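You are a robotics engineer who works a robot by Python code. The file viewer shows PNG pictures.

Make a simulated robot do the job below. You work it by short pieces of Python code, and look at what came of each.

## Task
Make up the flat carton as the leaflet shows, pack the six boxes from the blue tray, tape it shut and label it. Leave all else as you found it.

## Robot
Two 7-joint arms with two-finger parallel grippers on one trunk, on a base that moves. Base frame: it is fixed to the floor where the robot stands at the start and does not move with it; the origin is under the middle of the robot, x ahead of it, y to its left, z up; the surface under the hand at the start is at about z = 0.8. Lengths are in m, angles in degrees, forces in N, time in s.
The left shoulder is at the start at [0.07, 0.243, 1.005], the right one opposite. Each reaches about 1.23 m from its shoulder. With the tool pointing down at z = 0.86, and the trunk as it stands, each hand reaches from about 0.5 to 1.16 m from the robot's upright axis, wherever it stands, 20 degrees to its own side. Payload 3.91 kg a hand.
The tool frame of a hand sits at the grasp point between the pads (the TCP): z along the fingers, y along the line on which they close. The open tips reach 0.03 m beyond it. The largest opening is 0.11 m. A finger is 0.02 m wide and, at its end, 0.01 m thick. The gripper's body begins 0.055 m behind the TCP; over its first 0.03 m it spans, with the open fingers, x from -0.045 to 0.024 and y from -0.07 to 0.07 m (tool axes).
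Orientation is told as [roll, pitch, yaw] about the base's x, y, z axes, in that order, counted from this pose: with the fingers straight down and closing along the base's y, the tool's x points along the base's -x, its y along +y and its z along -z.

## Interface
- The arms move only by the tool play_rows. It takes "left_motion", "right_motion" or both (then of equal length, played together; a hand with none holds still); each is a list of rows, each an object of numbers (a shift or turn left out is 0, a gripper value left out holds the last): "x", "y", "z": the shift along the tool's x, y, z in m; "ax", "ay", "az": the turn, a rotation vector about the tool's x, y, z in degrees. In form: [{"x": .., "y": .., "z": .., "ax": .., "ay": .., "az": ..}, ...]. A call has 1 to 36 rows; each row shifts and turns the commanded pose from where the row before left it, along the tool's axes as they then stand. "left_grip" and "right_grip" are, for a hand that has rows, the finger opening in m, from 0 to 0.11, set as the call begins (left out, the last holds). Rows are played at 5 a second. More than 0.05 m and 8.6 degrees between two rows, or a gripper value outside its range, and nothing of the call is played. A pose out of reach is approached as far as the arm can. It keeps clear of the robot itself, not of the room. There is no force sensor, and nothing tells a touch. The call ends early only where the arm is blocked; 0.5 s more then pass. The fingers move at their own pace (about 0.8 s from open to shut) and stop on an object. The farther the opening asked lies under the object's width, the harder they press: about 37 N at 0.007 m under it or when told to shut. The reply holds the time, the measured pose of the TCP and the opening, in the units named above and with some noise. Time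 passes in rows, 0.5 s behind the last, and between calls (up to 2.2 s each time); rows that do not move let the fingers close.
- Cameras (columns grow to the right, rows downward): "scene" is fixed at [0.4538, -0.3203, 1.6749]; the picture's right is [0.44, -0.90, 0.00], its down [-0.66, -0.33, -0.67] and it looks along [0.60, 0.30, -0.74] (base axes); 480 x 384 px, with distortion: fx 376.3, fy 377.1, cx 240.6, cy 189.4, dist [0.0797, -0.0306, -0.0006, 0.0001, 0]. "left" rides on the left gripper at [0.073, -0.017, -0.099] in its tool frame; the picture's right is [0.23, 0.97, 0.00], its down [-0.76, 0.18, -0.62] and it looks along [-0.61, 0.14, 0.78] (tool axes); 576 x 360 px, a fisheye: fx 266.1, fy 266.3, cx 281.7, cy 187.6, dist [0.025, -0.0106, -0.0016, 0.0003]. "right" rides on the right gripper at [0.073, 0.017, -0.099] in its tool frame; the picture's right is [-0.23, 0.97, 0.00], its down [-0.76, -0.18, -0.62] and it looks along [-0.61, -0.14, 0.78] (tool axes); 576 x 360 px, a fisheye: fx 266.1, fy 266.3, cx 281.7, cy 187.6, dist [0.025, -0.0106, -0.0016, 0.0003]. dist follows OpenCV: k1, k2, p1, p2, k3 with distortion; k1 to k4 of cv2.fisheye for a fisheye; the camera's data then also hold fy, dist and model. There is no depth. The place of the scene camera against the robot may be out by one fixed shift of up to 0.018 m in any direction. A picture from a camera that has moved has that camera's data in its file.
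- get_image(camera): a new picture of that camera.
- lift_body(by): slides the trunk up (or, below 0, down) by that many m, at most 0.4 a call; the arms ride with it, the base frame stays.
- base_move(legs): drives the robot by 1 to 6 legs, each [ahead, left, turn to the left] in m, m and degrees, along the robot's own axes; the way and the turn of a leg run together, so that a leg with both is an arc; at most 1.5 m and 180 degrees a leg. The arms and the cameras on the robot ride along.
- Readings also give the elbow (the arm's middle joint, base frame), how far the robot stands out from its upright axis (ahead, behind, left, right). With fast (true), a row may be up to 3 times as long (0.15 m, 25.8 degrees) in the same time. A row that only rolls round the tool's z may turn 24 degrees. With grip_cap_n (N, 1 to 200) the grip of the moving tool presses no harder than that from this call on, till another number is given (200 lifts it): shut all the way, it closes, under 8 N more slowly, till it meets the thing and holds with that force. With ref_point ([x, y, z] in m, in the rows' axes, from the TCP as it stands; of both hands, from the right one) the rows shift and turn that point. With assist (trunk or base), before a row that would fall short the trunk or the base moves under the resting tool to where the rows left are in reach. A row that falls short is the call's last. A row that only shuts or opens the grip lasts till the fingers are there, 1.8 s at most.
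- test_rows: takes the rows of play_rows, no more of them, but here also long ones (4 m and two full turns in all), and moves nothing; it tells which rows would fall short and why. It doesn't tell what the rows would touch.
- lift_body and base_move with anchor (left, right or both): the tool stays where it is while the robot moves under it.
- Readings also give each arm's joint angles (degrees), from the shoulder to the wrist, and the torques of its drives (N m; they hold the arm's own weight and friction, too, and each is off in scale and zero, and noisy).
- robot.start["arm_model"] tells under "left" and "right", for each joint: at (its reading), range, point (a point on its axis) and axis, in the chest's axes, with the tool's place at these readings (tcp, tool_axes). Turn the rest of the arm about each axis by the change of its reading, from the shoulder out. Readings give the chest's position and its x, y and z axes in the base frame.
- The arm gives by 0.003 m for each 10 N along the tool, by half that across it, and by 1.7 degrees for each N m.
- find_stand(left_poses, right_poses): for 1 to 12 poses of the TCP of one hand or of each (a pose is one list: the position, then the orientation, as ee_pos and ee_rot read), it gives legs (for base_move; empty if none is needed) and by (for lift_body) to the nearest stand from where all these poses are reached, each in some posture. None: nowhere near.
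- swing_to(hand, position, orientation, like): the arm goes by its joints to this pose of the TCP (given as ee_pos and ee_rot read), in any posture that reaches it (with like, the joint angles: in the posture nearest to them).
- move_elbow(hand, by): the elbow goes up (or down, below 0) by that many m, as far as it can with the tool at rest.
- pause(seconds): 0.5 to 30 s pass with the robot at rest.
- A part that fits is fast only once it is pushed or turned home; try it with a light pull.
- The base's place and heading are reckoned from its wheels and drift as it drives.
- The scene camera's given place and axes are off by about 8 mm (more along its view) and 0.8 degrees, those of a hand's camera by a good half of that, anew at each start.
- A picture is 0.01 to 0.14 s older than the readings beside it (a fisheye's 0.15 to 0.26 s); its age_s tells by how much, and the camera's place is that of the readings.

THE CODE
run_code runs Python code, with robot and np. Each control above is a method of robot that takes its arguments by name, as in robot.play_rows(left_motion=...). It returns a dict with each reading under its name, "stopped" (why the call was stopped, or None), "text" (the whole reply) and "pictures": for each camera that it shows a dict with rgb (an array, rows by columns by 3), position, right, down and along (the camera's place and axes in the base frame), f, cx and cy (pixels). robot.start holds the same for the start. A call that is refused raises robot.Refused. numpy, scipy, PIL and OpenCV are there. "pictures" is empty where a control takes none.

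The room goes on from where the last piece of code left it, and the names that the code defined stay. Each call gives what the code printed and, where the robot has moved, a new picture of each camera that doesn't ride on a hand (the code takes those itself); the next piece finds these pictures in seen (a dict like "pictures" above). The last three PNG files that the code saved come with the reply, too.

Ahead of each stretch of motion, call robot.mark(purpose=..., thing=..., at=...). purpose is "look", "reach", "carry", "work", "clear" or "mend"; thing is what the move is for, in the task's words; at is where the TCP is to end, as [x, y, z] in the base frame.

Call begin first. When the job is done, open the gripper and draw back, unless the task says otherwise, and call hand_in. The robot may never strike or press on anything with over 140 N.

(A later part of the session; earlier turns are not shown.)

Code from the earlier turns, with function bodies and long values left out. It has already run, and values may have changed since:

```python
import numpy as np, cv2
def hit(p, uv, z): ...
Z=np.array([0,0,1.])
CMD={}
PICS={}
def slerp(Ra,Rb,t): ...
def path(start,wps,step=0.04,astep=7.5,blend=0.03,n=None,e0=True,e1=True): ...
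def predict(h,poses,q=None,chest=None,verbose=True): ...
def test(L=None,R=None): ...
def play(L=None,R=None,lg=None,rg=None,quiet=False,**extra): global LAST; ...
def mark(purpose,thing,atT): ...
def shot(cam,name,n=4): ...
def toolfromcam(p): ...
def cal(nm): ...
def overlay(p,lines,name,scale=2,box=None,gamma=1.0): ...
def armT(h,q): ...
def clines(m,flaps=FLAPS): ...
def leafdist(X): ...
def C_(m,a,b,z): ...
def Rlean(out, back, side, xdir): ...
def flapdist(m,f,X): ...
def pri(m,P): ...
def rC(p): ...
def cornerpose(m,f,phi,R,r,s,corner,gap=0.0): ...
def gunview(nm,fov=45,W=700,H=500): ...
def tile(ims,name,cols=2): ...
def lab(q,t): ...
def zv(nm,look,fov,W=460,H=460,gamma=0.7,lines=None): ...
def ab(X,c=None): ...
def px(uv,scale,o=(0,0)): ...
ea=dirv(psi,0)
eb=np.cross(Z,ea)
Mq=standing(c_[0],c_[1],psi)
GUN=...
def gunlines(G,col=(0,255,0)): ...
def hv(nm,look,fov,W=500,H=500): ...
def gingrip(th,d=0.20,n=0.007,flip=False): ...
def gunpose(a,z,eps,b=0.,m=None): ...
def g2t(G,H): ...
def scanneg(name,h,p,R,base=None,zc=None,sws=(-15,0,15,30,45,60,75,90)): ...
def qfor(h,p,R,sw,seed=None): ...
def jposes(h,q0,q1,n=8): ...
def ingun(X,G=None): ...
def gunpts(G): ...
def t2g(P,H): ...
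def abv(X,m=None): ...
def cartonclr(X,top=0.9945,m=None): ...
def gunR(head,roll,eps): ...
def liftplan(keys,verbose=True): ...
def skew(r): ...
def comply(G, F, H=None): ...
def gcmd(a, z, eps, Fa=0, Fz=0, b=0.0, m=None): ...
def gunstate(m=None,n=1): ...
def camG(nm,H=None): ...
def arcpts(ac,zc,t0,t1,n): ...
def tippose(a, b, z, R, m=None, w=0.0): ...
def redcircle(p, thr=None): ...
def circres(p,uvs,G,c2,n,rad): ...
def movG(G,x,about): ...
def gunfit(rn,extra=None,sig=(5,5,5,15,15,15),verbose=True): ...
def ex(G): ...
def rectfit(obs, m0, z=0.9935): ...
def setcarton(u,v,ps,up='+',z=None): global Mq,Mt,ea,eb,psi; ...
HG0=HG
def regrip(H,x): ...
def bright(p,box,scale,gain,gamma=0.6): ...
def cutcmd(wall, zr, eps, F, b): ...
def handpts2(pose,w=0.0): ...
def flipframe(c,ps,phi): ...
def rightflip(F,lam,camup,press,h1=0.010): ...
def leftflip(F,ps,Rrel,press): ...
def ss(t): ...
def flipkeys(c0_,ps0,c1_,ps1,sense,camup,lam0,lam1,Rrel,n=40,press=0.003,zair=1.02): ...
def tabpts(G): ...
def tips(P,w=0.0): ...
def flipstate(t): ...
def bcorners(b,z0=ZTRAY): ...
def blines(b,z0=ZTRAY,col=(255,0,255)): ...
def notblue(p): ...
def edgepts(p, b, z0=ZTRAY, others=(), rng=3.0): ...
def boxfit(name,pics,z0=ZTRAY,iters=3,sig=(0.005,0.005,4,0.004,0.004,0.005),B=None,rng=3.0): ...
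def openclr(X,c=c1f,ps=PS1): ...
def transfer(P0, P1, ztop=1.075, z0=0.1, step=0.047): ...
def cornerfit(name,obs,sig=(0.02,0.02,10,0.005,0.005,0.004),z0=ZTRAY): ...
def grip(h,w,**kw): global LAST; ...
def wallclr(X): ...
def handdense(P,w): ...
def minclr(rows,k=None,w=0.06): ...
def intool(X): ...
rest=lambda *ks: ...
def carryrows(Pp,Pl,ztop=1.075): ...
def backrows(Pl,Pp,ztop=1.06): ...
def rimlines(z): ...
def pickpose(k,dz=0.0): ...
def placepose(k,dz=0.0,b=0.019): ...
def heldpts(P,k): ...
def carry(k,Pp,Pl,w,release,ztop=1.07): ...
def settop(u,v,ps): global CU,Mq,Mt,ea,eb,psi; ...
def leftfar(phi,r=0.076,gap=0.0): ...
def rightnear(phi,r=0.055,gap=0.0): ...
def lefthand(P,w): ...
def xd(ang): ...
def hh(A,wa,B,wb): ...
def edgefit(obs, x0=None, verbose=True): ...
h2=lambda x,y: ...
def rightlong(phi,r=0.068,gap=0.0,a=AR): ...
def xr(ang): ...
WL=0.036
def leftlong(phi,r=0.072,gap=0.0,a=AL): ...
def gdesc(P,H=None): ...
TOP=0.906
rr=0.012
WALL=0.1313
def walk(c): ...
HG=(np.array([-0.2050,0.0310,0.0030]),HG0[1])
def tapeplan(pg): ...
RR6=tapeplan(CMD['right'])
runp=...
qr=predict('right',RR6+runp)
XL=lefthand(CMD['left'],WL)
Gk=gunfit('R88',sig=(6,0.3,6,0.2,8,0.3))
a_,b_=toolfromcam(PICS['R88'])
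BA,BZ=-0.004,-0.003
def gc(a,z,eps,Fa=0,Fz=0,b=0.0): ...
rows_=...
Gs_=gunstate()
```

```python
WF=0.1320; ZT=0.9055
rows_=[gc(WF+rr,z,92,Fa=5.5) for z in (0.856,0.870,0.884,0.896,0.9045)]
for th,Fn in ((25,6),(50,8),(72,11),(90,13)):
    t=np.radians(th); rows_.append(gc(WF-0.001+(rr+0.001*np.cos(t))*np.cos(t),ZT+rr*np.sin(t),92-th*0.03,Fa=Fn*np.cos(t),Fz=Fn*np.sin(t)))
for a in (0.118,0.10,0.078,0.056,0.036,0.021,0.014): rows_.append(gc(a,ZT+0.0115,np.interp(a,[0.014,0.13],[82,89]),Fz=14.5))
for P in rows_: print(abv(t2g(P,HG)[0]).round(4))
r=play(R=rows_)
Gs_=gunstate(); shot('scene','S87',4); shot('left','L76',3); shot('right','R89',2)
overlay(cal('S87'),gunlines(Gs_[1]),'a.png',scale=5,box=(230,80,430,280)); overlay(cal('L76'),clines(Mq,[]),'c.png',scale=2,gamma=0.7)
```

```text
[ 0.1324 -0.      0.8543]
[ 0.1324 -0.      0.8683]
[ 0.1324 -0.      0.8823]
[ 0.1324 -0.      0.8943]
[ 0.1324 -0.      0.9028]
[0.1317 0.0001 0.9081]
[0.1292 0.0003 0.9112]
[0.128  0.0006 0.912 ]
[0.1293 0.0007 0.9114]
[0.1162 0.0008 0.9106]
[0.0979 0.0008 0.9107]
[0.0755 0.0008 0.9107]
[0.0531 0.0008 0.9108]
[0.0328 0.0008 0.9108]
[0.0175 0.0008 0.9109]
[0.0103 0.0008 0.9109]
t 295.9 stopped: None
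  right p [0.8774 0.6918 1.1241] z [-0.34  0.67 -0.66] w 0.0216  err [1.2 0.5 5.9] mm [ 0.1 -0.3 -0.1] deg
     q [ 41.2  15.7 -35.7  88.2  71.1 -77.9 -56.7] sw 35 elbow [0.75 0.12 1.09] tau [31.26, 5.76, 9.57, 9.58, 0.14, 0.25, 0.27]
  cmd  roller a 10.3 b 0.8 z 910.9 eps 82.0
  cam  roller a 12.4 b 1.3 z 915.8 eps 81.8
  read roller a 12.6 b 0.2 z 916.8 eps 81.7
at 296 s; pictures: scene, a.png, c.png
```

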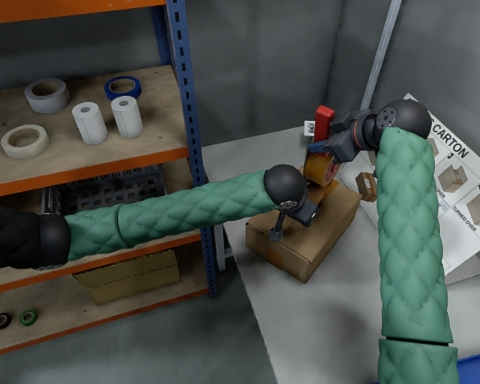

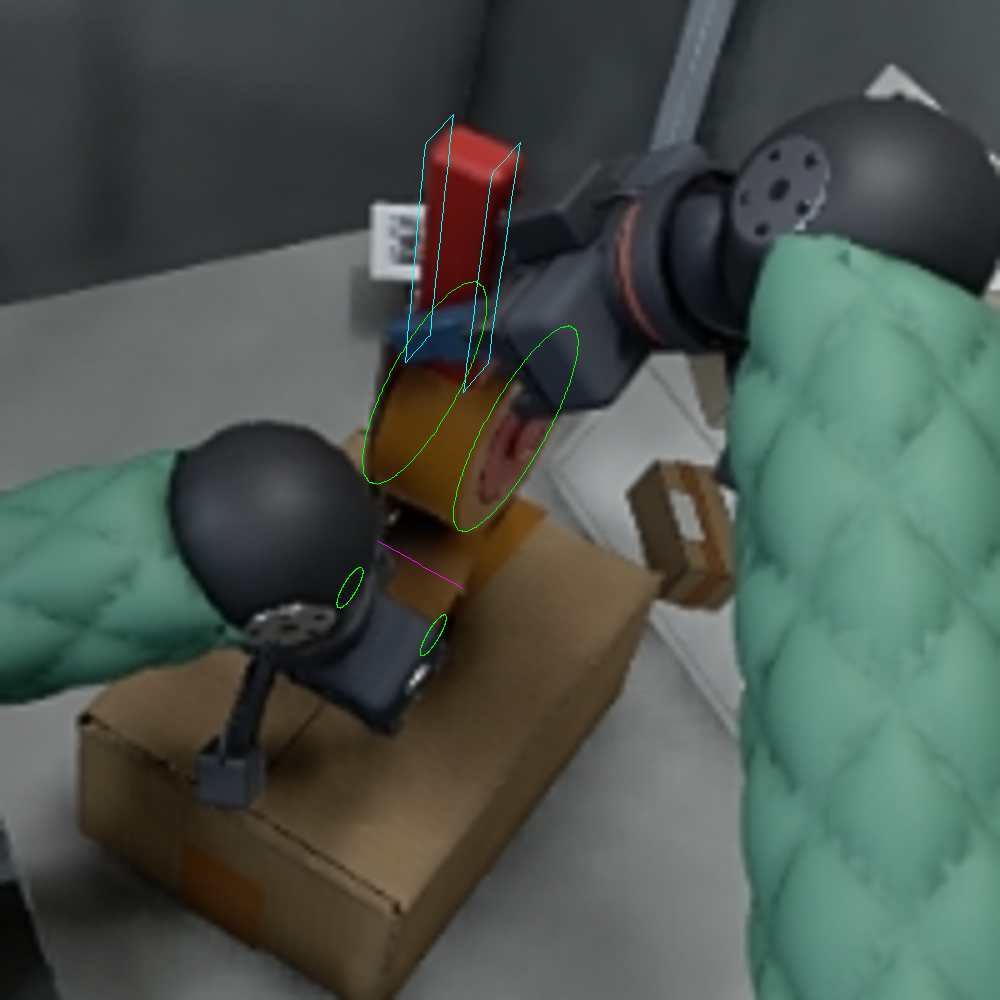

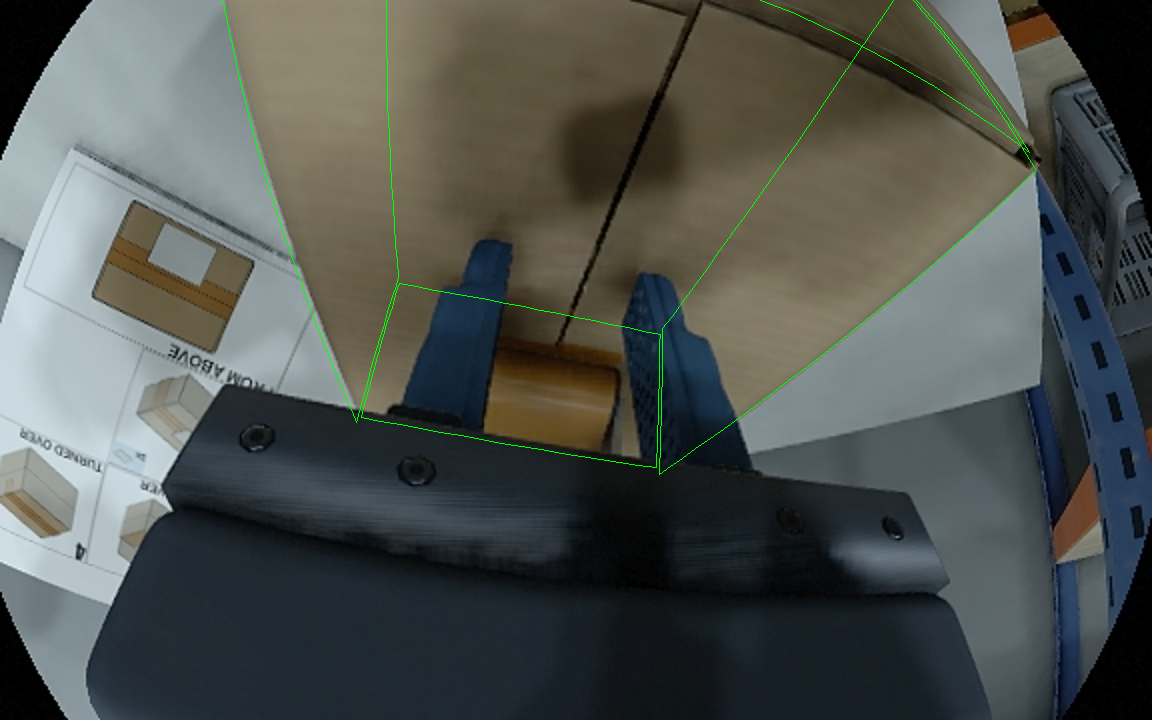

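```python
PLside=tippose(-0.075,0.067,ZT-0.011,Rlean(27,24,1,-ea)); L0=CMD['left']
Lm=path(L0,[(L0[0]+Z*0.026+eb*0.008,slerp(L0[1],PLside[1],0.15)),(PLside[0]+Z*0.026-eb*0.004,slerp(L0[1],PLside[1],0.9)),PLside],step=0.03,astep=7.5); print(len(Lm))
hold=gc(0.014,ZT+0.0115,82,Fz=22)
As=[0.008,-0.006,-0.024,-0.043,-0.062,-0.081,-0.098,-0.112,-0.123]
runN=[gc(a,ZT+0.0115,np.interp(a,[-0.123,0.014],[39,82]) if k else 79,Fz=np.interp(a,[-0.123,-0.09,0.0],[9,13,15])) for k,a in enumerate(As)]
runN=[gc(a,ZT+0.0115,e,Fz=f) for a,e,f in zip(As,[79,74,68,62,56,50,45,41,38.5],[17,15,14,14,13,13,12,11,9])]
runN+=[gc(-0.132,ZT+0.0115,37,Fz=5),gc(-0.141,ZT+0.011,36),gc(-0.148,ZT+0.005,36),gc(-0.1505,ZT-0.004,36),gc(-0.1505,ZT-0.011,36)]
Rall=[hold]*len(Lm)+runN; Lall=Lm+[PLside]*len(runN)
qr=predict('right',Rall); predict('left',Lall)
for k,(A_k,P) in enumerate(zip(Lall,Rall)):
    G=t2g(P,HG); X=gunpts(G); Hh=handpts2(P,0.02); XL=lefthand(A_k,WL if k<2 else 0)
    print(k,abv(A_k[0]).round(3),abv(G[0]).round(3),'left-gun %.3f left-hand %.3f carton-hand %.3f'%(np.linalg.norm(XL[:,None]-X[None],axis=2).min(),np.linalg.norm(XL[:,None]-Hh[None],axis=2).min(),cartonclr(Hh,TOP)),qr[k].round(0))
test(Lall,Rall)
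```

```text
6
predict right n 20 ikerr 0.0001 margin 15 (j4) {'shelf': np.float64(0.432), 'table': np.float64(0.123), 'wall': np.float64(0.318)} q_end [  3.  30. -40. 128.  33. -41. -70.] sw 35
predict left n 20 ikerr 0.0001 margin 28 (j6) {'shelf': np.float64(0.171), 'table': np.float64(0.231), 'wall': np.float64(0.366)} q_end [ 15.  21. -26. 102.  36. -73.  38.] sw 30
0 [-0.056  0.003  0.939] [0.011 0.001 0.909] left-gun 0.033 left-hand 0.057 carton-hand 0.191 [ 41.  15. -36.  86.  71. -78. -58.]
1 [-0.063  0.023  0.951] [0.011 0.001 0.909] left-gun 0.043 left-hand 0.073 carton-hand 0.191 [ 41.  15. -36.  86.  71. -78. -58.]
2 [-0.073  0.046  0.953] [0.011 0.001 0.909] left-gun 0.055 left-hand 0.102 carton-hand 0.191 [ 41.  15. -36.  86.  71. -78. -58.]
3 [-0.082  0.067  0.948] [0.011 0.001 0.909] left-gun 0.063 left-hand 0.130 carton-hand 0.191 [ 41.  15. -36.  86.  71. -78. -58.]
4 [-0.086  0.078  0.936] [0.011 0.001 0.909] left-gun 0.070 left-hand 0.151 carton-hand 0.191 [ 41.  15. -36.  86.  71. -78. -58.]
5 [-0.086  0.08   0.927] [0.011 0.001 0.909] left-gun 0.071 left-hand 0.159 carton-hand 0.191 [ 41.  15. -36.  86.  71. -78. -58.]
6 [-0.086  0.08   0.927] [0.003 0.001 0.91 ] left-gun 0.061 left-hand 0.155 carton-hand 0.191 [ 39.  16. -36.  90.  70. -76. -58.]
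7 [-0.086  0.08   0.927] [-0.012  0.001  0.911] left-gun 0.041 left-hand 0.146 carton-hand 0.187 [ 36.  18. -36.  97.  67. -73. -58.]
8 [-0.086  0.08   0.927] [-0.032  0.001  0.91 ] left-gun 0.032 left-hand 0.136 carton-hand 0.179 [ 31.  21. -37. 104.  63. -69. -59.]
9 [-0.086  0.08   0.927] [-0.052  0.001  0.909] left-gun 0.031 left-hand 0.138 carton-hand 0.170 [ 27.  23. -37. 110.  58. -65. -59.]
10 [-0.086  0.08   0.927] [-0.072  0.001  0.908] left-gun 0.021 left-hand 0.145 carton-hand 0.166 [ 22.  25. -37. 116.  53. -61. -61.]
11 [-0.086  0.08   0.927] [-0.092  0.001  0.907] left-gun 0.026 left-hand 0.147 carton-hand 0.169 [ 17.  26. -38. 121.  47. -56. -63.]
12 [-0.086  0.08   0.927] [-0.109  0.     0.906] left-gun 0.028 left-hand 0.154 carton-hand 0.176 [ 13.  28. -38. 124.  43. -52. -65.]
13 [-0.086  0.08   0.927] [-0.123  0.     0.906] left-gun 0.022 left-hand 0.161 carton-hand 0.185 [ 10.  29. -39. 126.  39. -48. -67.]
14 [-0.086  0.08   0.927] [-0.132  0.     0.907] left-gun 0.022 left-hand 0.167 carton-hand 0.193 [  7.  29. -39. 127.  37. -45. -68.]
15 [-0.086  0.08   0.927] [-0.139  0.     0.91 ] left-gun 0.025 left-hand 0.173 carton-hand 0.200 [  6.  29. -39. 128.  35. -44. -69.]
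16 [-0.086  0.08   0.927] [-0.145  0.     0.914] left-gun 0.028 left-hand 0.178 carton-hand 0.206 [  5.  30. -39. 129.  34. -43. -69.]
17 [-0.086  0.08   0.927] [-0.152  0.     0.908] left-gun 0.031 left-hand 0.180 carton-hand 0.209 [  4.  30. -39. 129.  34. -43. -69.]
18 [-0.086  0.08   0.927] [-0.154  0.     0.898] left-gun 0.032 left-hand 0.178 carton-hand 0.206 [  3.  30. -39. 129.  33. -42. -69.]
19 [-0.086  0.08   0.927] [-0.154  0.     0.892] left-gun 0.031 left-hand 0.175 carton-hand 0.202 [  3.  30. -40. 128.  33. -41. -70.]
predict left n 20 ikerr 0.0001 margin 28 (j6) {'shelf': np.float64(0.171), 'table': np.float64(0.231), 'wall': np.float64(0.366)} q_end [ 15.  21. -26. 102.  36. -73.  38.] sw 30
predict right n 20 ikerr 0.0001 margin 15 (j4) {'shelf': np.float64(0.432), 'table': np.float64(0.123), 'wall': np.float64(0.318)} q_end [  3.  30. -40. 128.  33. -41. -70.] sw 35
every row is in reach
at 296 s; pictures: scene
```

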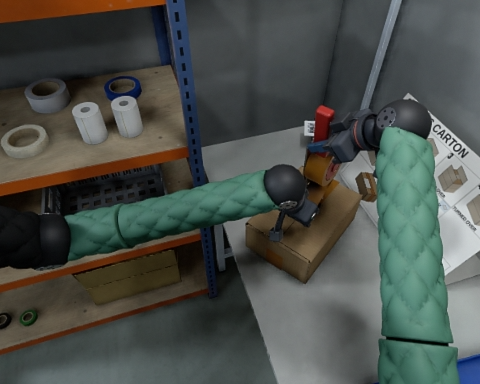

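```python
mark('work','carton, steadied for the tape',PLside[0])
r=play(L=Lm,R=[hold]*len(Lm),lg=0.0)
Gs_=gunstate(); shot('scene','S88',4); shot('left','L77',3)
overlay(cal('S88'),clines(Mq,[]),'a.png',scale=5,box=(230,100,430,300)); overlay(cal('L77'),clines(Mq,[])+gunlines(Gs_[1]),'c.png',scale=2,gamma=0.7)
```

```text
t 297.5 stopped: None
  left p [0.7507 0.6997 0.9339] z [ 0.56 -0.13 -0.82] w 0.0  err [ 2.2 -0.6  6.7] mm [-0.3 -0.7 -0.1] deg
     q [ 15.2  20.8 -25.4 103.3  35.8 -73.4  37.9] sw 30 elbow [0.15 0.68 0.98] tau [16.32, 12.36, 8.77, 7.32, -1.38, -1.28, -0.29]
  right p [0.8763 0.6913 1.1233] z [-0.34  0.67 -0.66] w 0.0216  err [ 0.2 -0.4  6.7] mm [ 0.4 -0.3 -0.2] deg
     q [ 41.1  15.7 -35.7  88.2  71.  -77.8 -56.8] sw 35 elbow [0.75 0.13 1.09] tau [28.4, 2.85, 8.28, 9.94, -0.01, -0.08, 0.22]
  cmd  roller a 10.5 b 1.2 z 909.2 eps 82.0
  cam  roller a 11.8 b 1.0 z 915.9 eps 81.6
  read roller a 12.2 b 1.4 z 916.0 eps 81.5
at 298 s; pictures: scene, a.png, c.png
```

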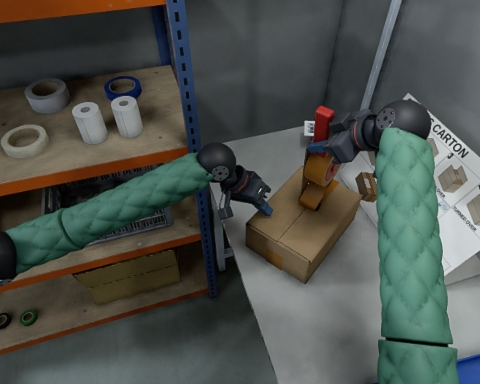

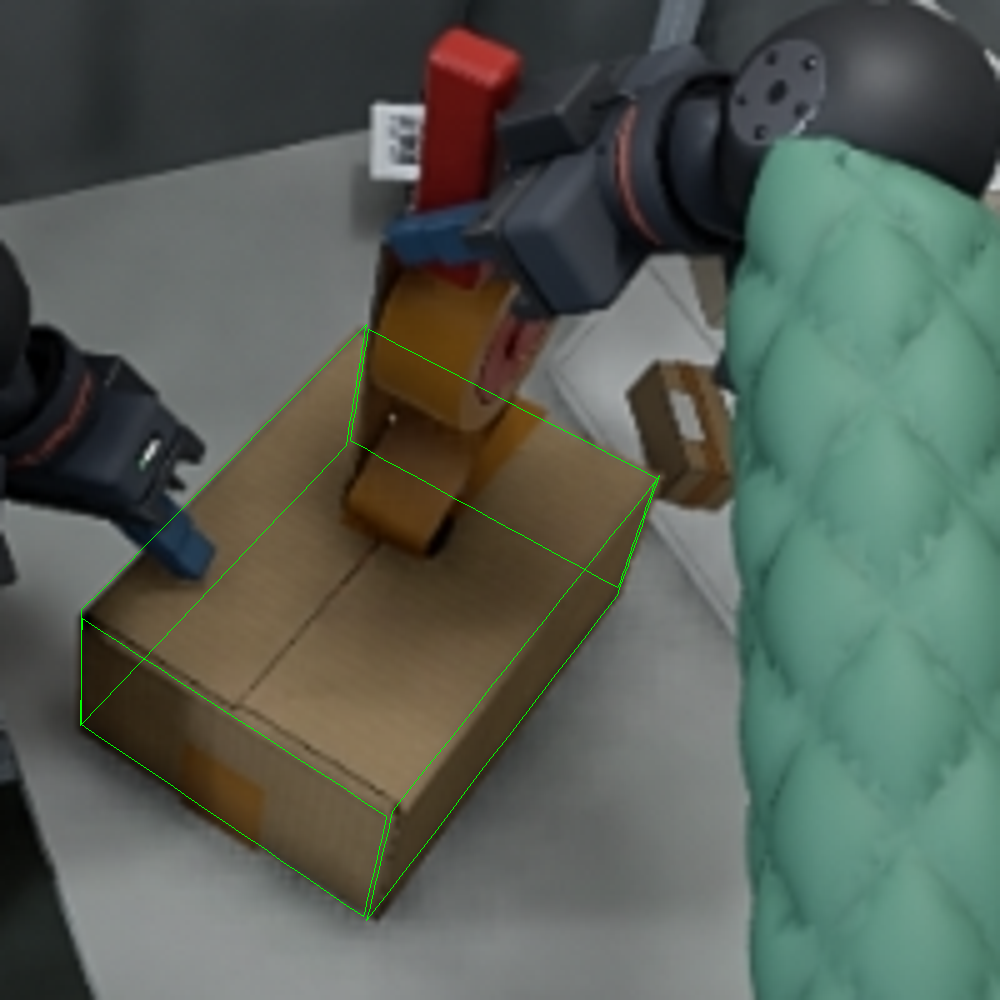

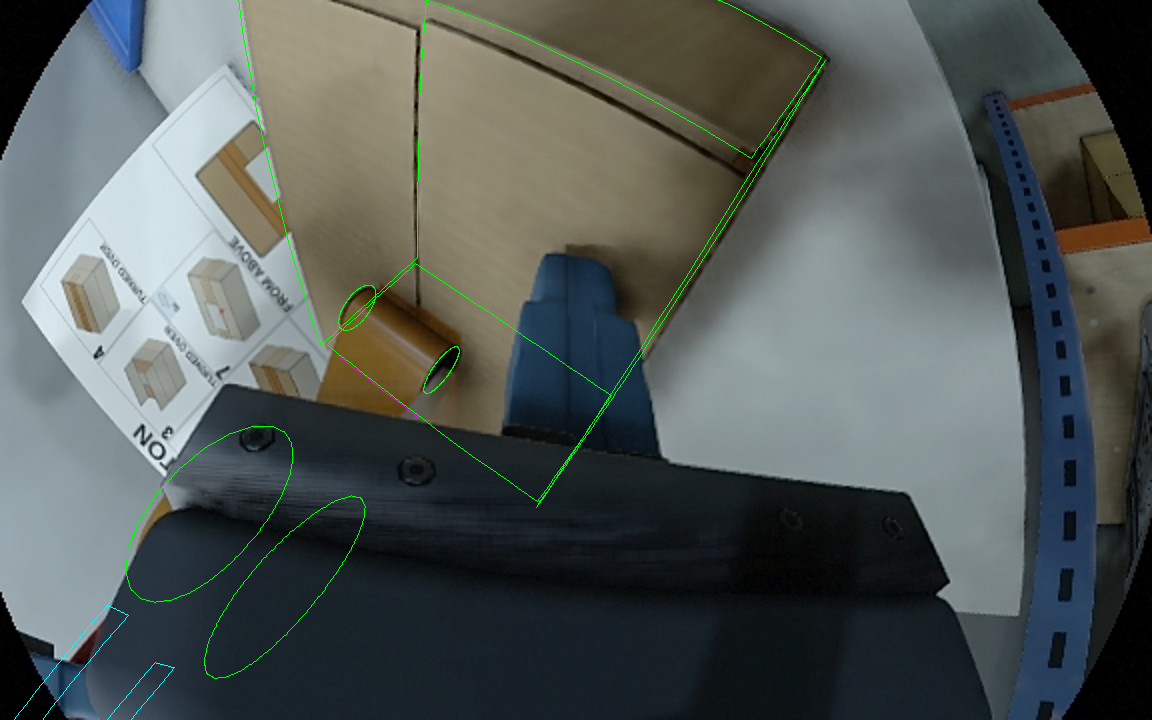

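```python
runN=[gc(a,ZT+0.0105,e,Fz=f) for a,e,f in zip(As,[79,74,68,62,56,50,45,41,38.5],[18,17,15,14,13,13,12,11,9])]
runN+=[gc(-0.132,ZT+0.0108,37,Fz=5),gc(-0.141,ZT+0.011,36),gc(-0.148,ZT+0.005,36),gc(-0.1495,ZT-0.004,36),gc(-0.1495,ZT-0.011,36)]
mark('work','tape along the top seam',runN[-1][0])
r=play(R=runN)
Gs_=gunstate(); shot('scene','S89',4); shot('left','L78',3); shot('right','R90',3)
overlay(cal('S89'),clines(Mq,[])+gunlines(Gs_[1]),'a.png',scale=5,box=(180,130,380,330)); overlay(cal('L78'),clines(Mq,[])+gunlines(Gs_[1]),'c.png',scale=2,gamma=0.7)
```

```text
t 300.8 stopped: None
  right p [0.6216 0.5067 1.0361] z [ 0.02  0.92 -0.39] w 0.0216  err [-0.5 -0.9 -1. ] mm [-0.2  0.1 -0.4] deg
     q [  3.2  30.5 -40.1 128.4  32.3 -41.  -68.6] sw 35 elbow [ 0.55 -0.15  0.99] tau [15.29, 12.99, 9.15, 15.91, 0.04, 1.49, -0.16]
  cmd  roller a -153.5 b 0.0 z 891.5 eps 36.0
  cam  roller a -152.2 b -2.6 z 889.1 eps 36.4
  read roller a -154.9 b -1.7 z 890.1 eps 36.2
at 301 s; pictures: scene, a.png, c.png
```

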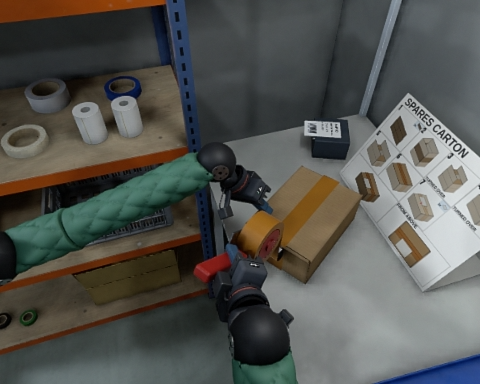

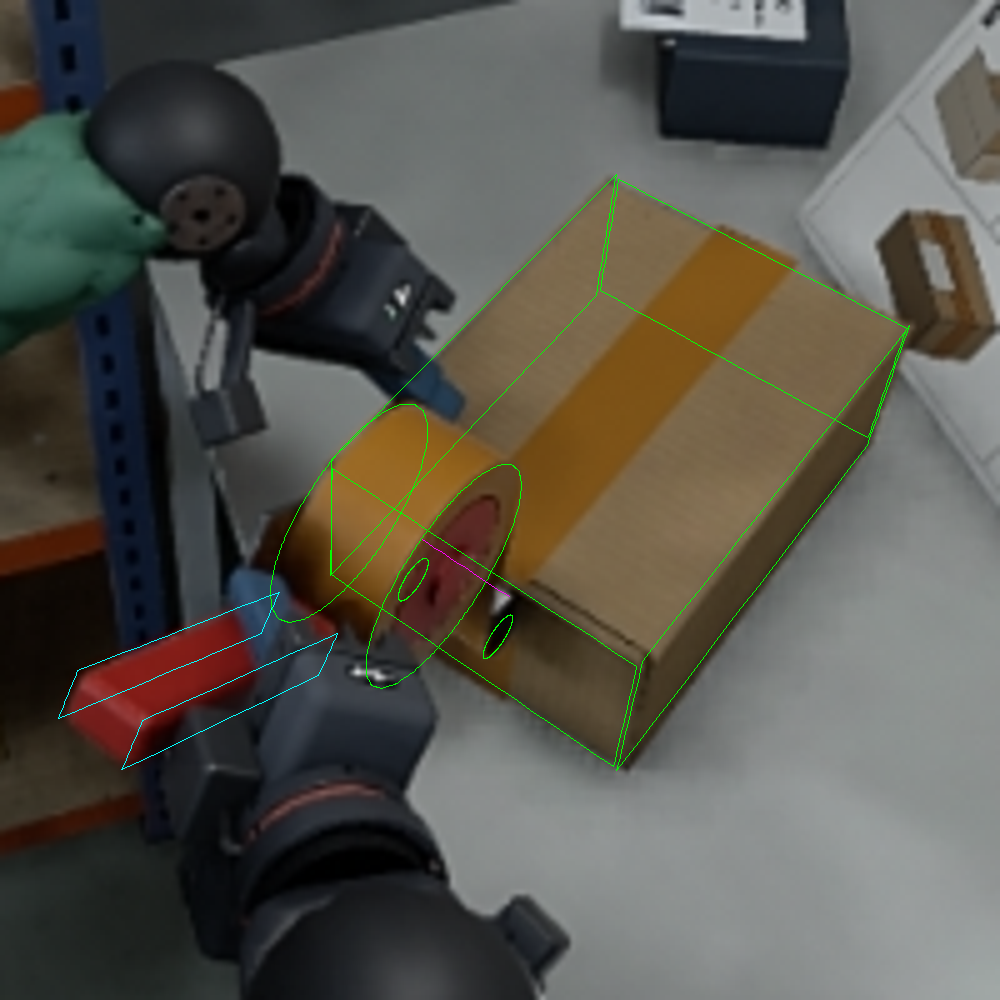

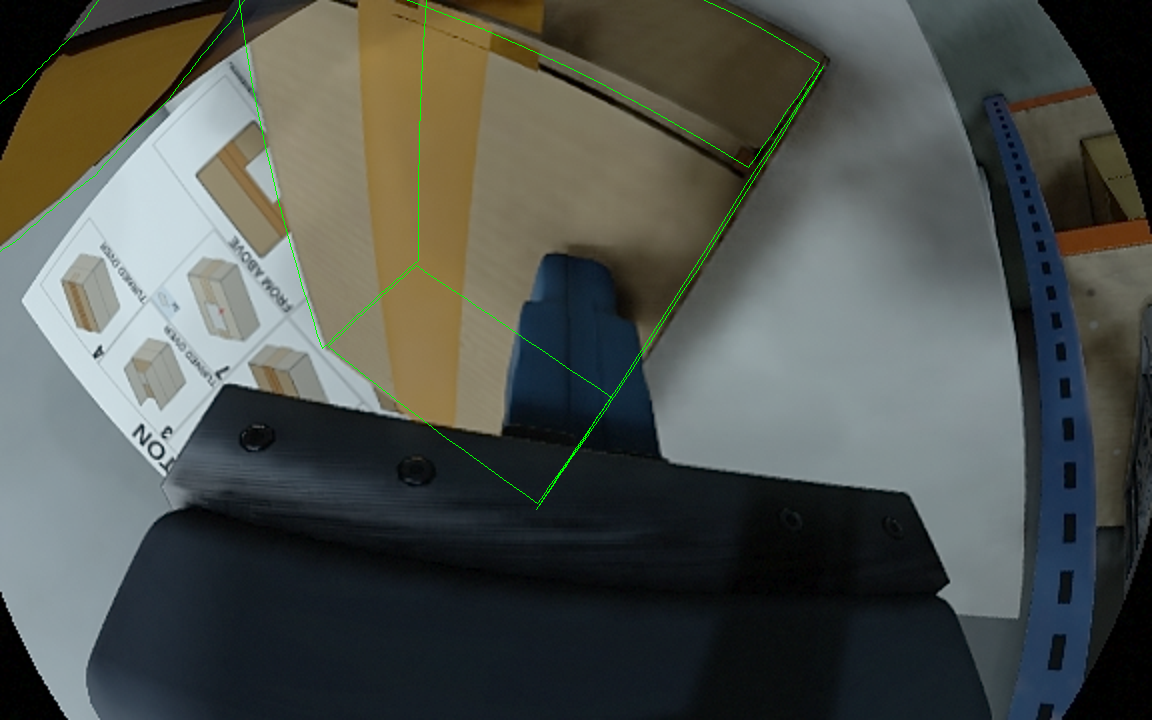

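```python
overlay(cal('L78'),[],'a.png',scale=6,box=(150,0,330,90),gamma=0.6)
overlay(cal('S89'),[],'b.png',scale=12,box=(255,215,315,285),gamma=0.6)
overlay(cal('R90'),[],'c.png',scale=2,gamma=0.7)
p=cal('L78')
for uv in (h2(492,52),h2(540,70),h2(543,3),h2(358,5),h2(490,38),h2(455,425),h2(400,400)): print(uv,abv(hit(p,uv,0.905)).round(4))
print(abv(p['position']))
```

```text
(245.5, 25.5) [-0.1291  0.0253  0.905 ]
(269.5, 34.5) [-0.1301  0.0389  0.905 ]
(271.0, 1.0) [-0.146   0.0361  0.905 ]
(178.5, 2.0) [-0.1274 -0.022   0.905 ]
(244.5, 18.5) [-0.1325  0.0242  0.905 ]
(227.0, 212.0) [0.0876 0.0268 0.905 ]
(199.5, 199.5) [ 0.1114 -0.0159  0.905 ]
[-0.19016438  0.09248395  1.00224553]
at 301 s; pictures: a.png, b.png, c.png
```

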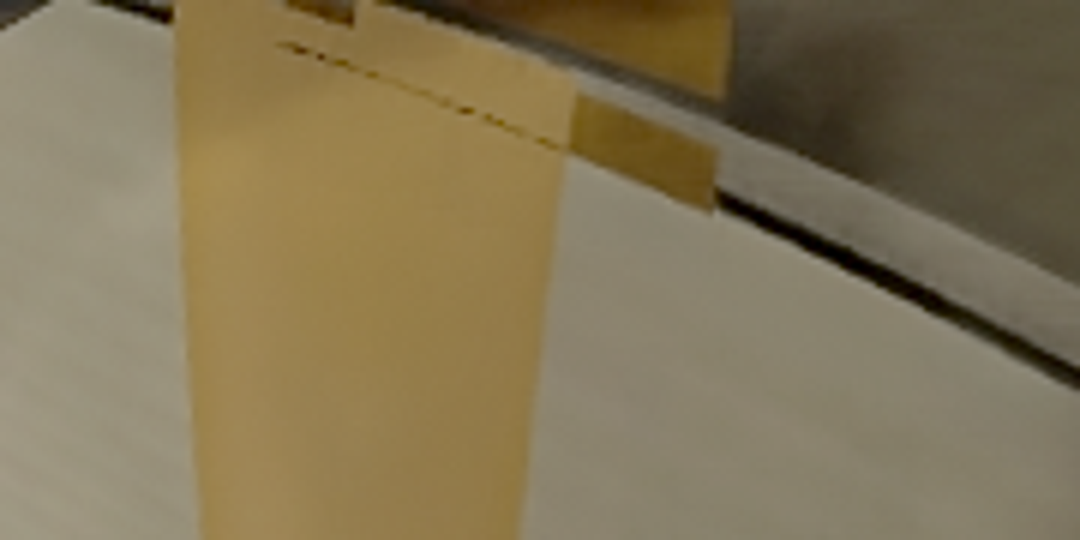

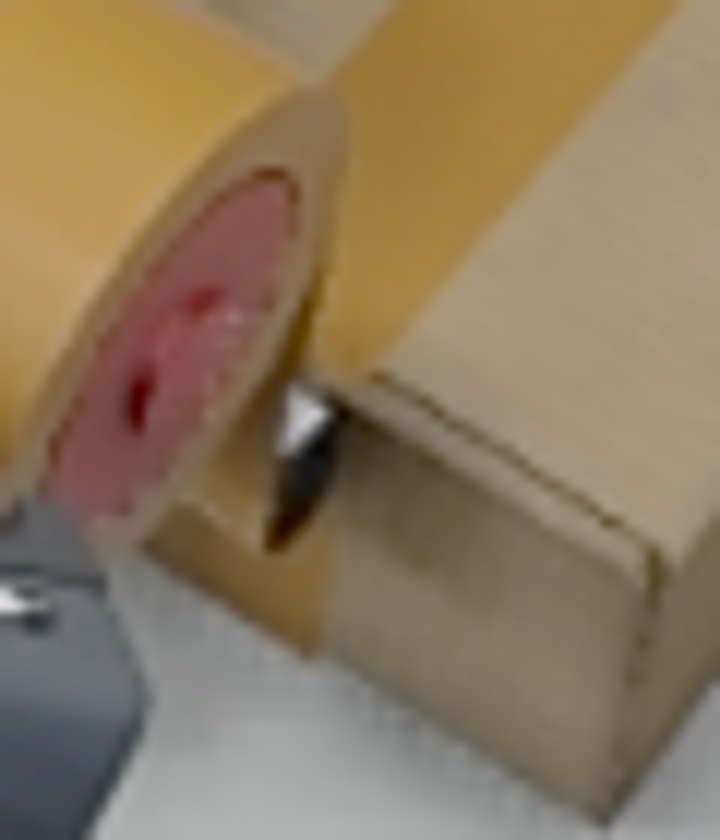

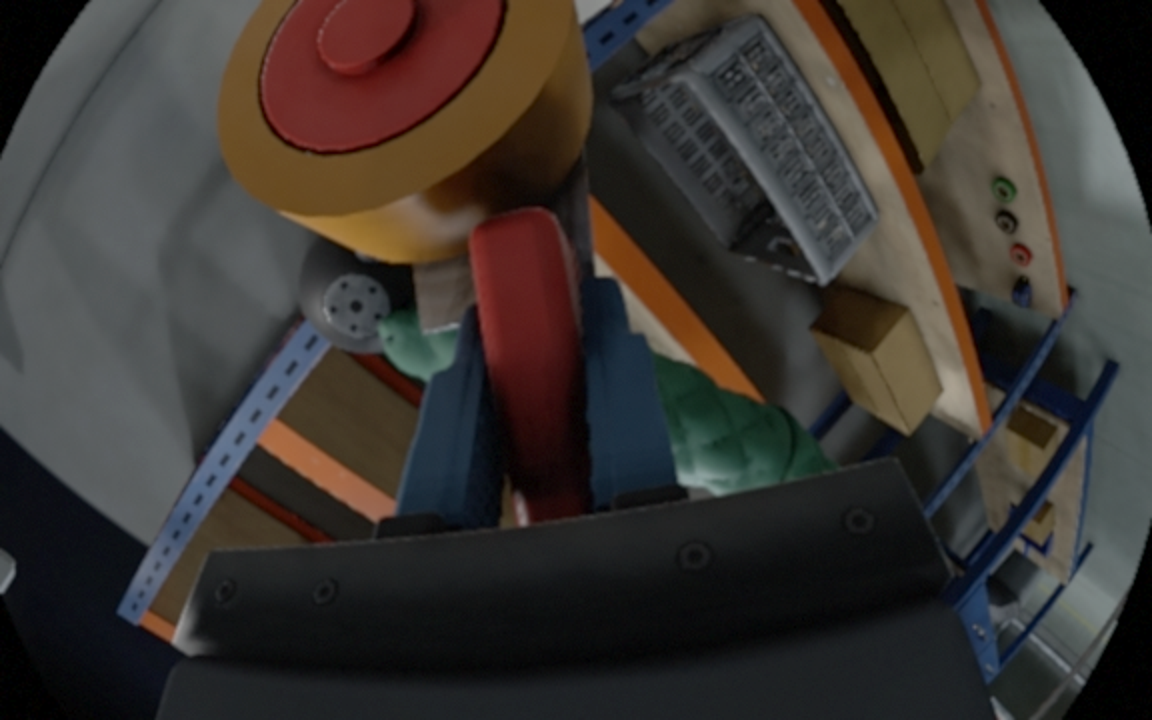

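```python
BA,BZ=0.0,0.002
WN=0.1313
rows_=[gc(-WN-rr-0.003,0.891,36,b=0.001),gc(-WN-rr,0.891,36,Fa=-4,b=0.001)]+[gc(-WN-rr,z,e,Fa=-4.5,b=0.001) for z,e in ((0.885,36),(0.874,36.5),(0.862,37),(0.851,37.5),(0.844,38),(0.8415,38))]
print(np.round([min(gunpts(t2g(P,HG))[:,2]) for P in rows_],3)); predict('right',rows_)
r=play(R=rows_)
Gs_=gunstate(); shot('scene','S90',4); shot('left','L79',3); shot('right','R91',3)
overlay(cal('S90'),clines(Mq,[])+gunlines(Gs_[1]),'a.png',scale=5,box=(180,130,380,330)); overlay(cal('L79'),clines(Mq,[]),'c.png',scale=2,gamma=0.7)
```

```text
[0.881 0.883 0.878 0.867 0.855 0.844 0.837 0.834]
predict right n 8 ikerr 0.0001 margin 17 (j4) {'shelf': np.float64(0.549), 'table': np.float64(0.138), 'wall': np.float64(0.623)} q_end [  5.  30. -42. 122.  36. -38. -71.] sw 37
t 302.6 stopped: None
  right p [0.6359 0.5177 0.9982] z [-0.01  0.91 -0.42] w 0.0219  err [-1.  -2.1  1.3] mm [-1.1  0.9  0.3] deg
     q [  5.   30.5 -41.6 123.3  36.1 -39.4 -70. ] sw 37 elbow [ 0.57 -0.15  0.99] tau [17.69, 11.47, 11.75, 15.8, -0.86, 2.31, -0.65]
  cmd  roller a -139.4 b 1.2 z 846.2 eps 38.0
  cam  roller a -143.7 b 0.9 z 843.3 eps 39.5
  read roller a -145.2 b -0.2 z 844.1 eps 39.4
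at 303 s; pictures: scene, a.png, c.png
```

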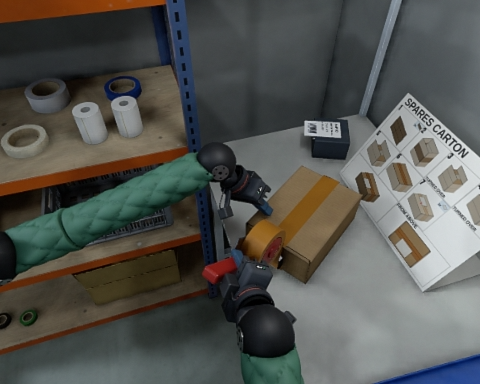

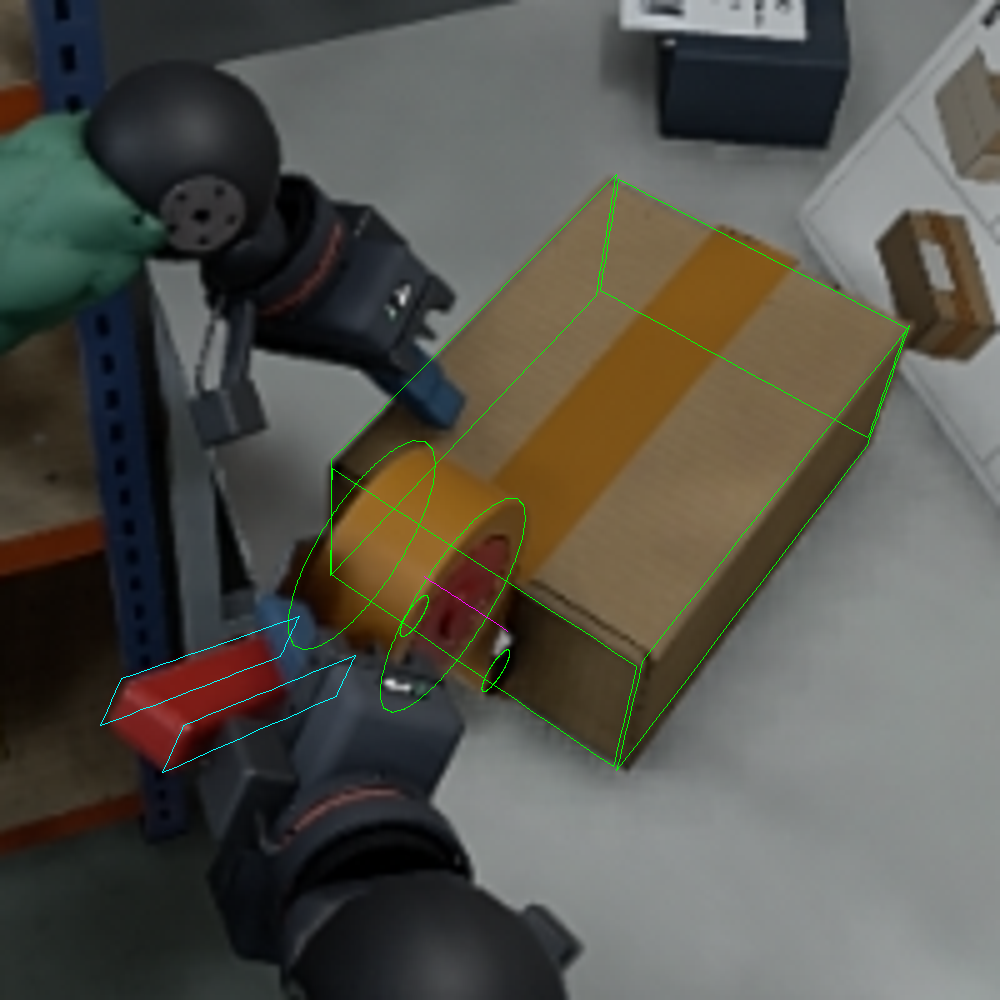

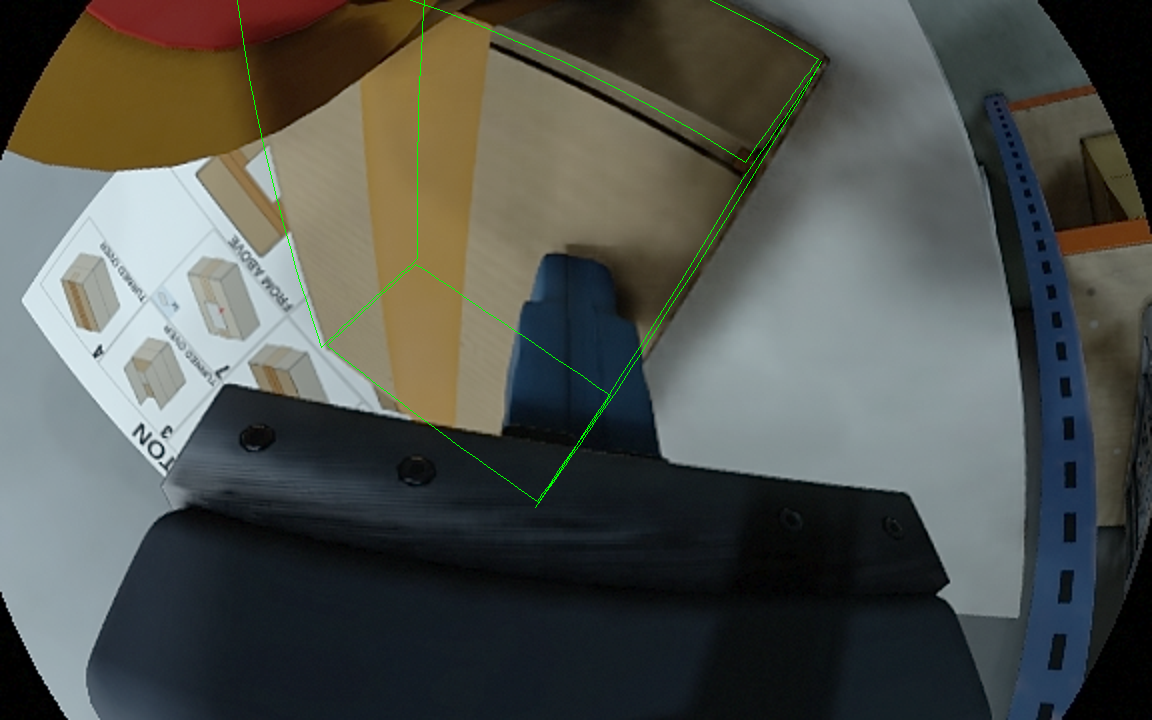

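```python
rows_=[cutcmd(0.1322,0.8455,e,3.8,0.001) for e in (41,46,51,55.5,59.5,63,66)]
for P in rows_:
    G=t2g(P,HG); hub=G[0]+G[1][:,:2]@GUN['hub']; bl=G[0]+G[1][:,:2]@GUN['blade']; XL=lefthand(CMD['left'],0)
    print(abv(G[0]).round(4),'blade',abv(bl).round(4),'hub',abv(hub).round(3),'left %.3f'%np.linalg.norm(XL[:,None]-gunpts(G)[None],axis=2).min())
predict('right',rows_)
mark('work','tape, cut off',rows_[-1][0])
r=play(R=rows_)
Gs_=gunstate(); shot('scene','S91',4); shot('left','L80',3); shot('right','R92',3)
overlay(cal('S91'),[],'a.png',scale=8,box=(230,170,350,290),gamma=0.7); overlay(cal('L80'),[],'c.png',scale=2,gamma=0.6)
```

```text
[-0.1407  0.0012  0.8478] blade [-0.133   0.0012  0.8749] hub [-0.182  0.001  0.961] left 0.022
[-0.1403  0.0012  0.8477] blade [-0.1303  0.0012  0.874 ] hub [-0.171  0.001  0.964] left 0.019
[-0.1402  0.0011  0.8476] blade [-0.1279  0.0011  0.873 ] hub [-0.161  0.001  0.966] left 0.024
[-0.1418  0.0011  0.8485] blade [-0.1276  0.0011  0.8728] hub [-0.153  0.001  0.968] left 0.028
[-0.1433  0.0011  0.8493] blade [-0.1274  0.0011  0.8726] hub [-0.146  0.001  0.969] left 0.032
[-0.1445  0.0011  0.8501] blade [-0.1272  0.0011  0.8723] hub [-0.14   0.001  0.97 ] left 0.033
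[-0.1455  0.0011  0.8508] blade [-0.1271  0.0011  0.8721] hub [-0.135  0.001  0.97 ] left 0.033
predict right n 7 ikerr 0.0000 margin 22 (j4) {'shelf': np.float64(0.483), 'table': np.float64(0.127), 'wall': np.float64(0.518)} q_end [ 20.  26. -40. 116.  56. -63. -56.] sw 38
t 304.4 stopped: None
  right p [0.6999 0.565  1.0539] z [-0.23  0.76 -0.61] w 0.0221  err [-3.2 -2.3  3.2] mm [-0.9  1.7  0.5] deg
     q [ 19.8  26.2 -38.8 117.1  56.7 -64.7 -55. ] sw 38 elbow [ 0.66 -0.05  1.  ] tau [24.75, 12.25, 14.83, 8.82, -2.0, 1.92, -0.76]
  cmd  roller a -145.5 b 1.1 z 850.8 eps 66.0
  cam  roller a -155.3 b 5.0 z 851.5 eps 68.0
  read roller a -156.0 b 2.7 z 852.3 eps 67.9
at 304 s; pictures: scene, a.png, c.png
```

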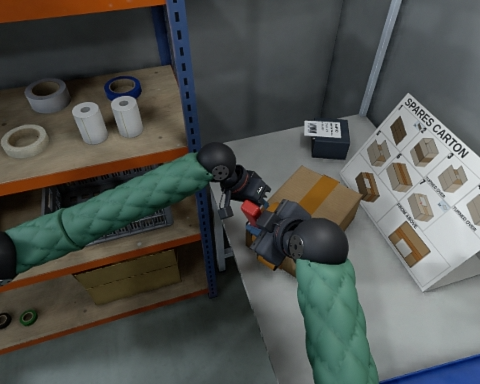

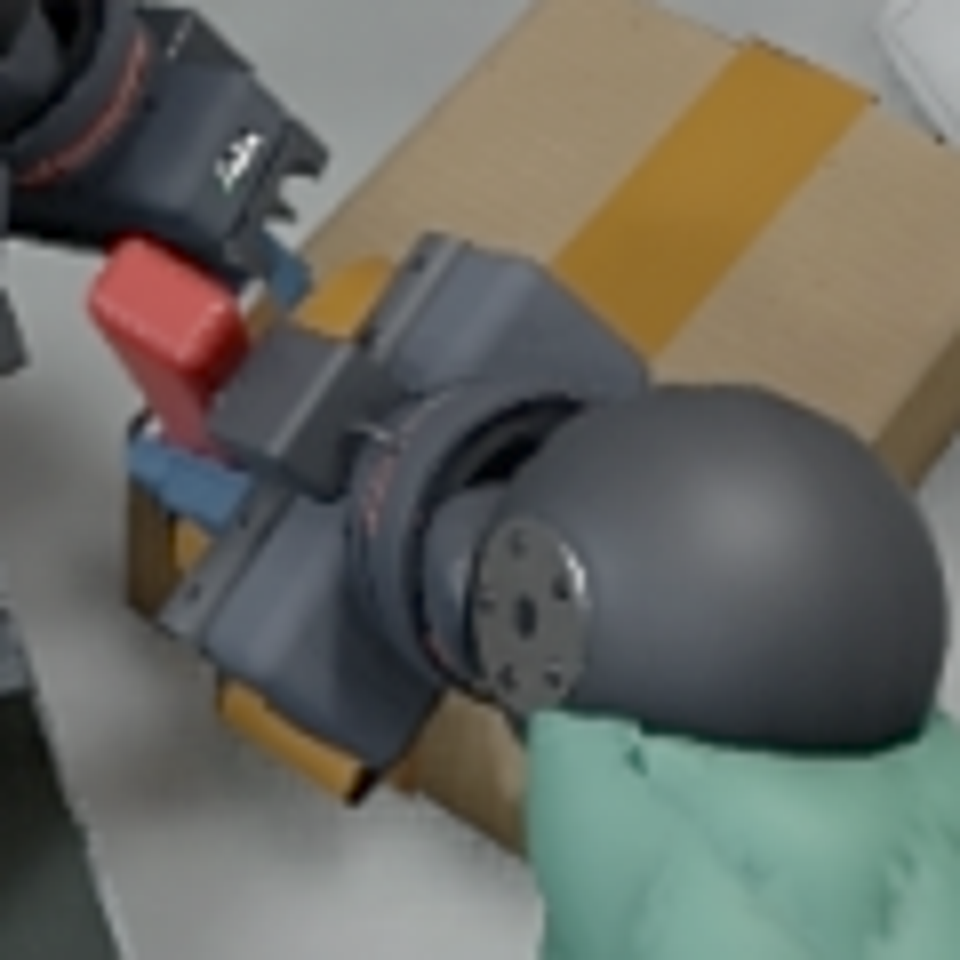

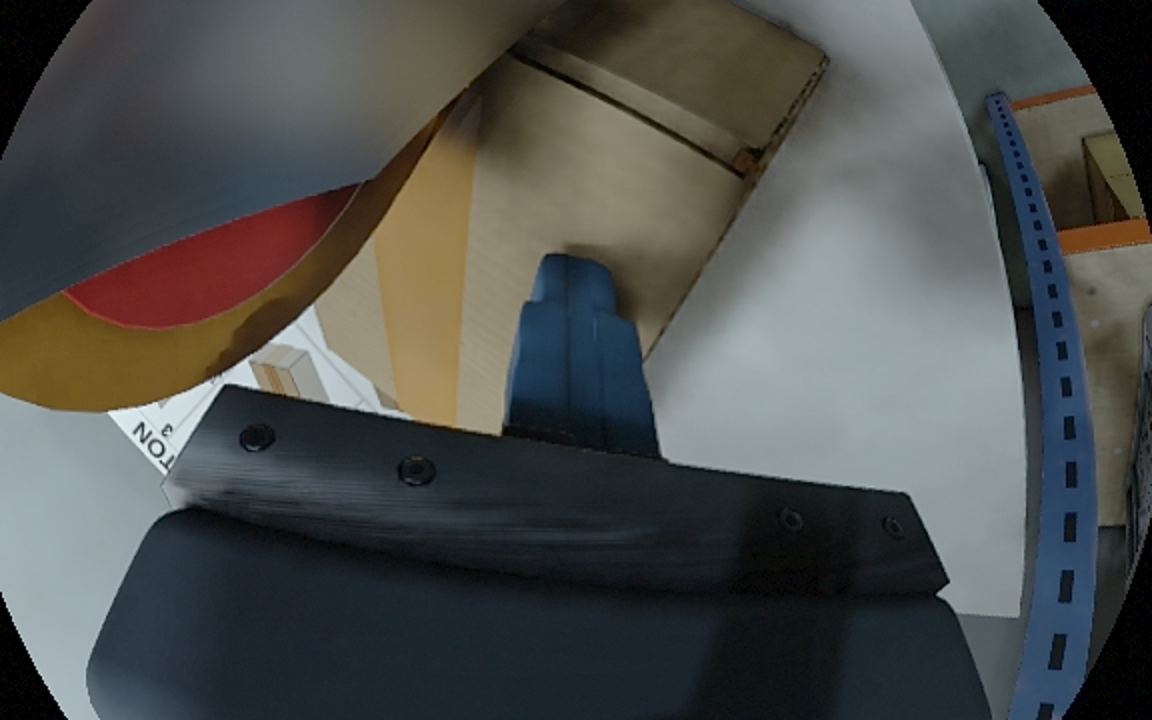

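```python
rows_=[gcmd(-0.155,0.851,62,b=0.0),gcmd(-0.164,0.853,55,b=0.0),gcmd(-0.174,0.858,48),gcmd(-0.178,0.862,44)]
predict('right',rows_)
mark('clear','tape gun',rows_[-1][0])
r=play(R=rows_)
Gs_=gunstate(); shot('scene','S92',4); shot('left','L81',3); shot('right','R93',3)
overlay(cal('S92'),[],'a.png',scale=8,box=(220,180,340,300),gamma=0.7); overlay(cal('L81'),[],'c.png',scale=2,gamma=0.6)
Gk=gunfit('R93',sig=(6,0.3,6,0.2,8,0.3)); a_,b_=toolfromcam(PICS['R93']); print((Gk[1].T@(a_-Gk[0])*1000).round(1),np.degrees(np.arcsin(-(Gk[1].T@b_)[2,2])).round(1))
```

```text
predict right n 4 ikerr 0.0000 margin 17 (j4) {'shelf': np.float64(0.498), 'table': np.float64(0.126), 'wall': np.float64(0.543)} q_end [  5.  31. -41. 127.  37. -46. -65.] sw 36
t 305.6 stopped: None
  right p [0.6202 0.506  1.0268] z [-0.03  0.89 -0.46] w 0.022  err [ 0.5 -0.   0.1] mm [-0.2 -0.1 -0.4] deg
     q [  4.7  30.7 -40.7 128.   35.4 -45.9 -64.1] sw 36 elbow [ 0.57 -0.15  0.99] tau [14.39, 10.28, 7.94, 13.33, -0.12, 1.44, -0.12]
  cmd  roller a -178.0 b 0.0 z 862.0 eps 44.0
  cam  roller a -176.1 b -2.1 z 862.0 eps 43.9
  read roller a -177.6 b -1.8 z 862.1 eps 44.0
gunfit [-0.5 -0.2  3.3  0.1  0.3 -0.3] sd [0.6 0.3 1.3 0.2 0.6 0.2] rms 0.41 [-0.3  0.4  0.7 -0.1  0.7  0.4 -0.1 -0.6  0.5  0.3  0.  -1.1]
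[-204.5   31.2   -0.3] 47.7
at 306 s; pictures: scene, a.png, c.png
```

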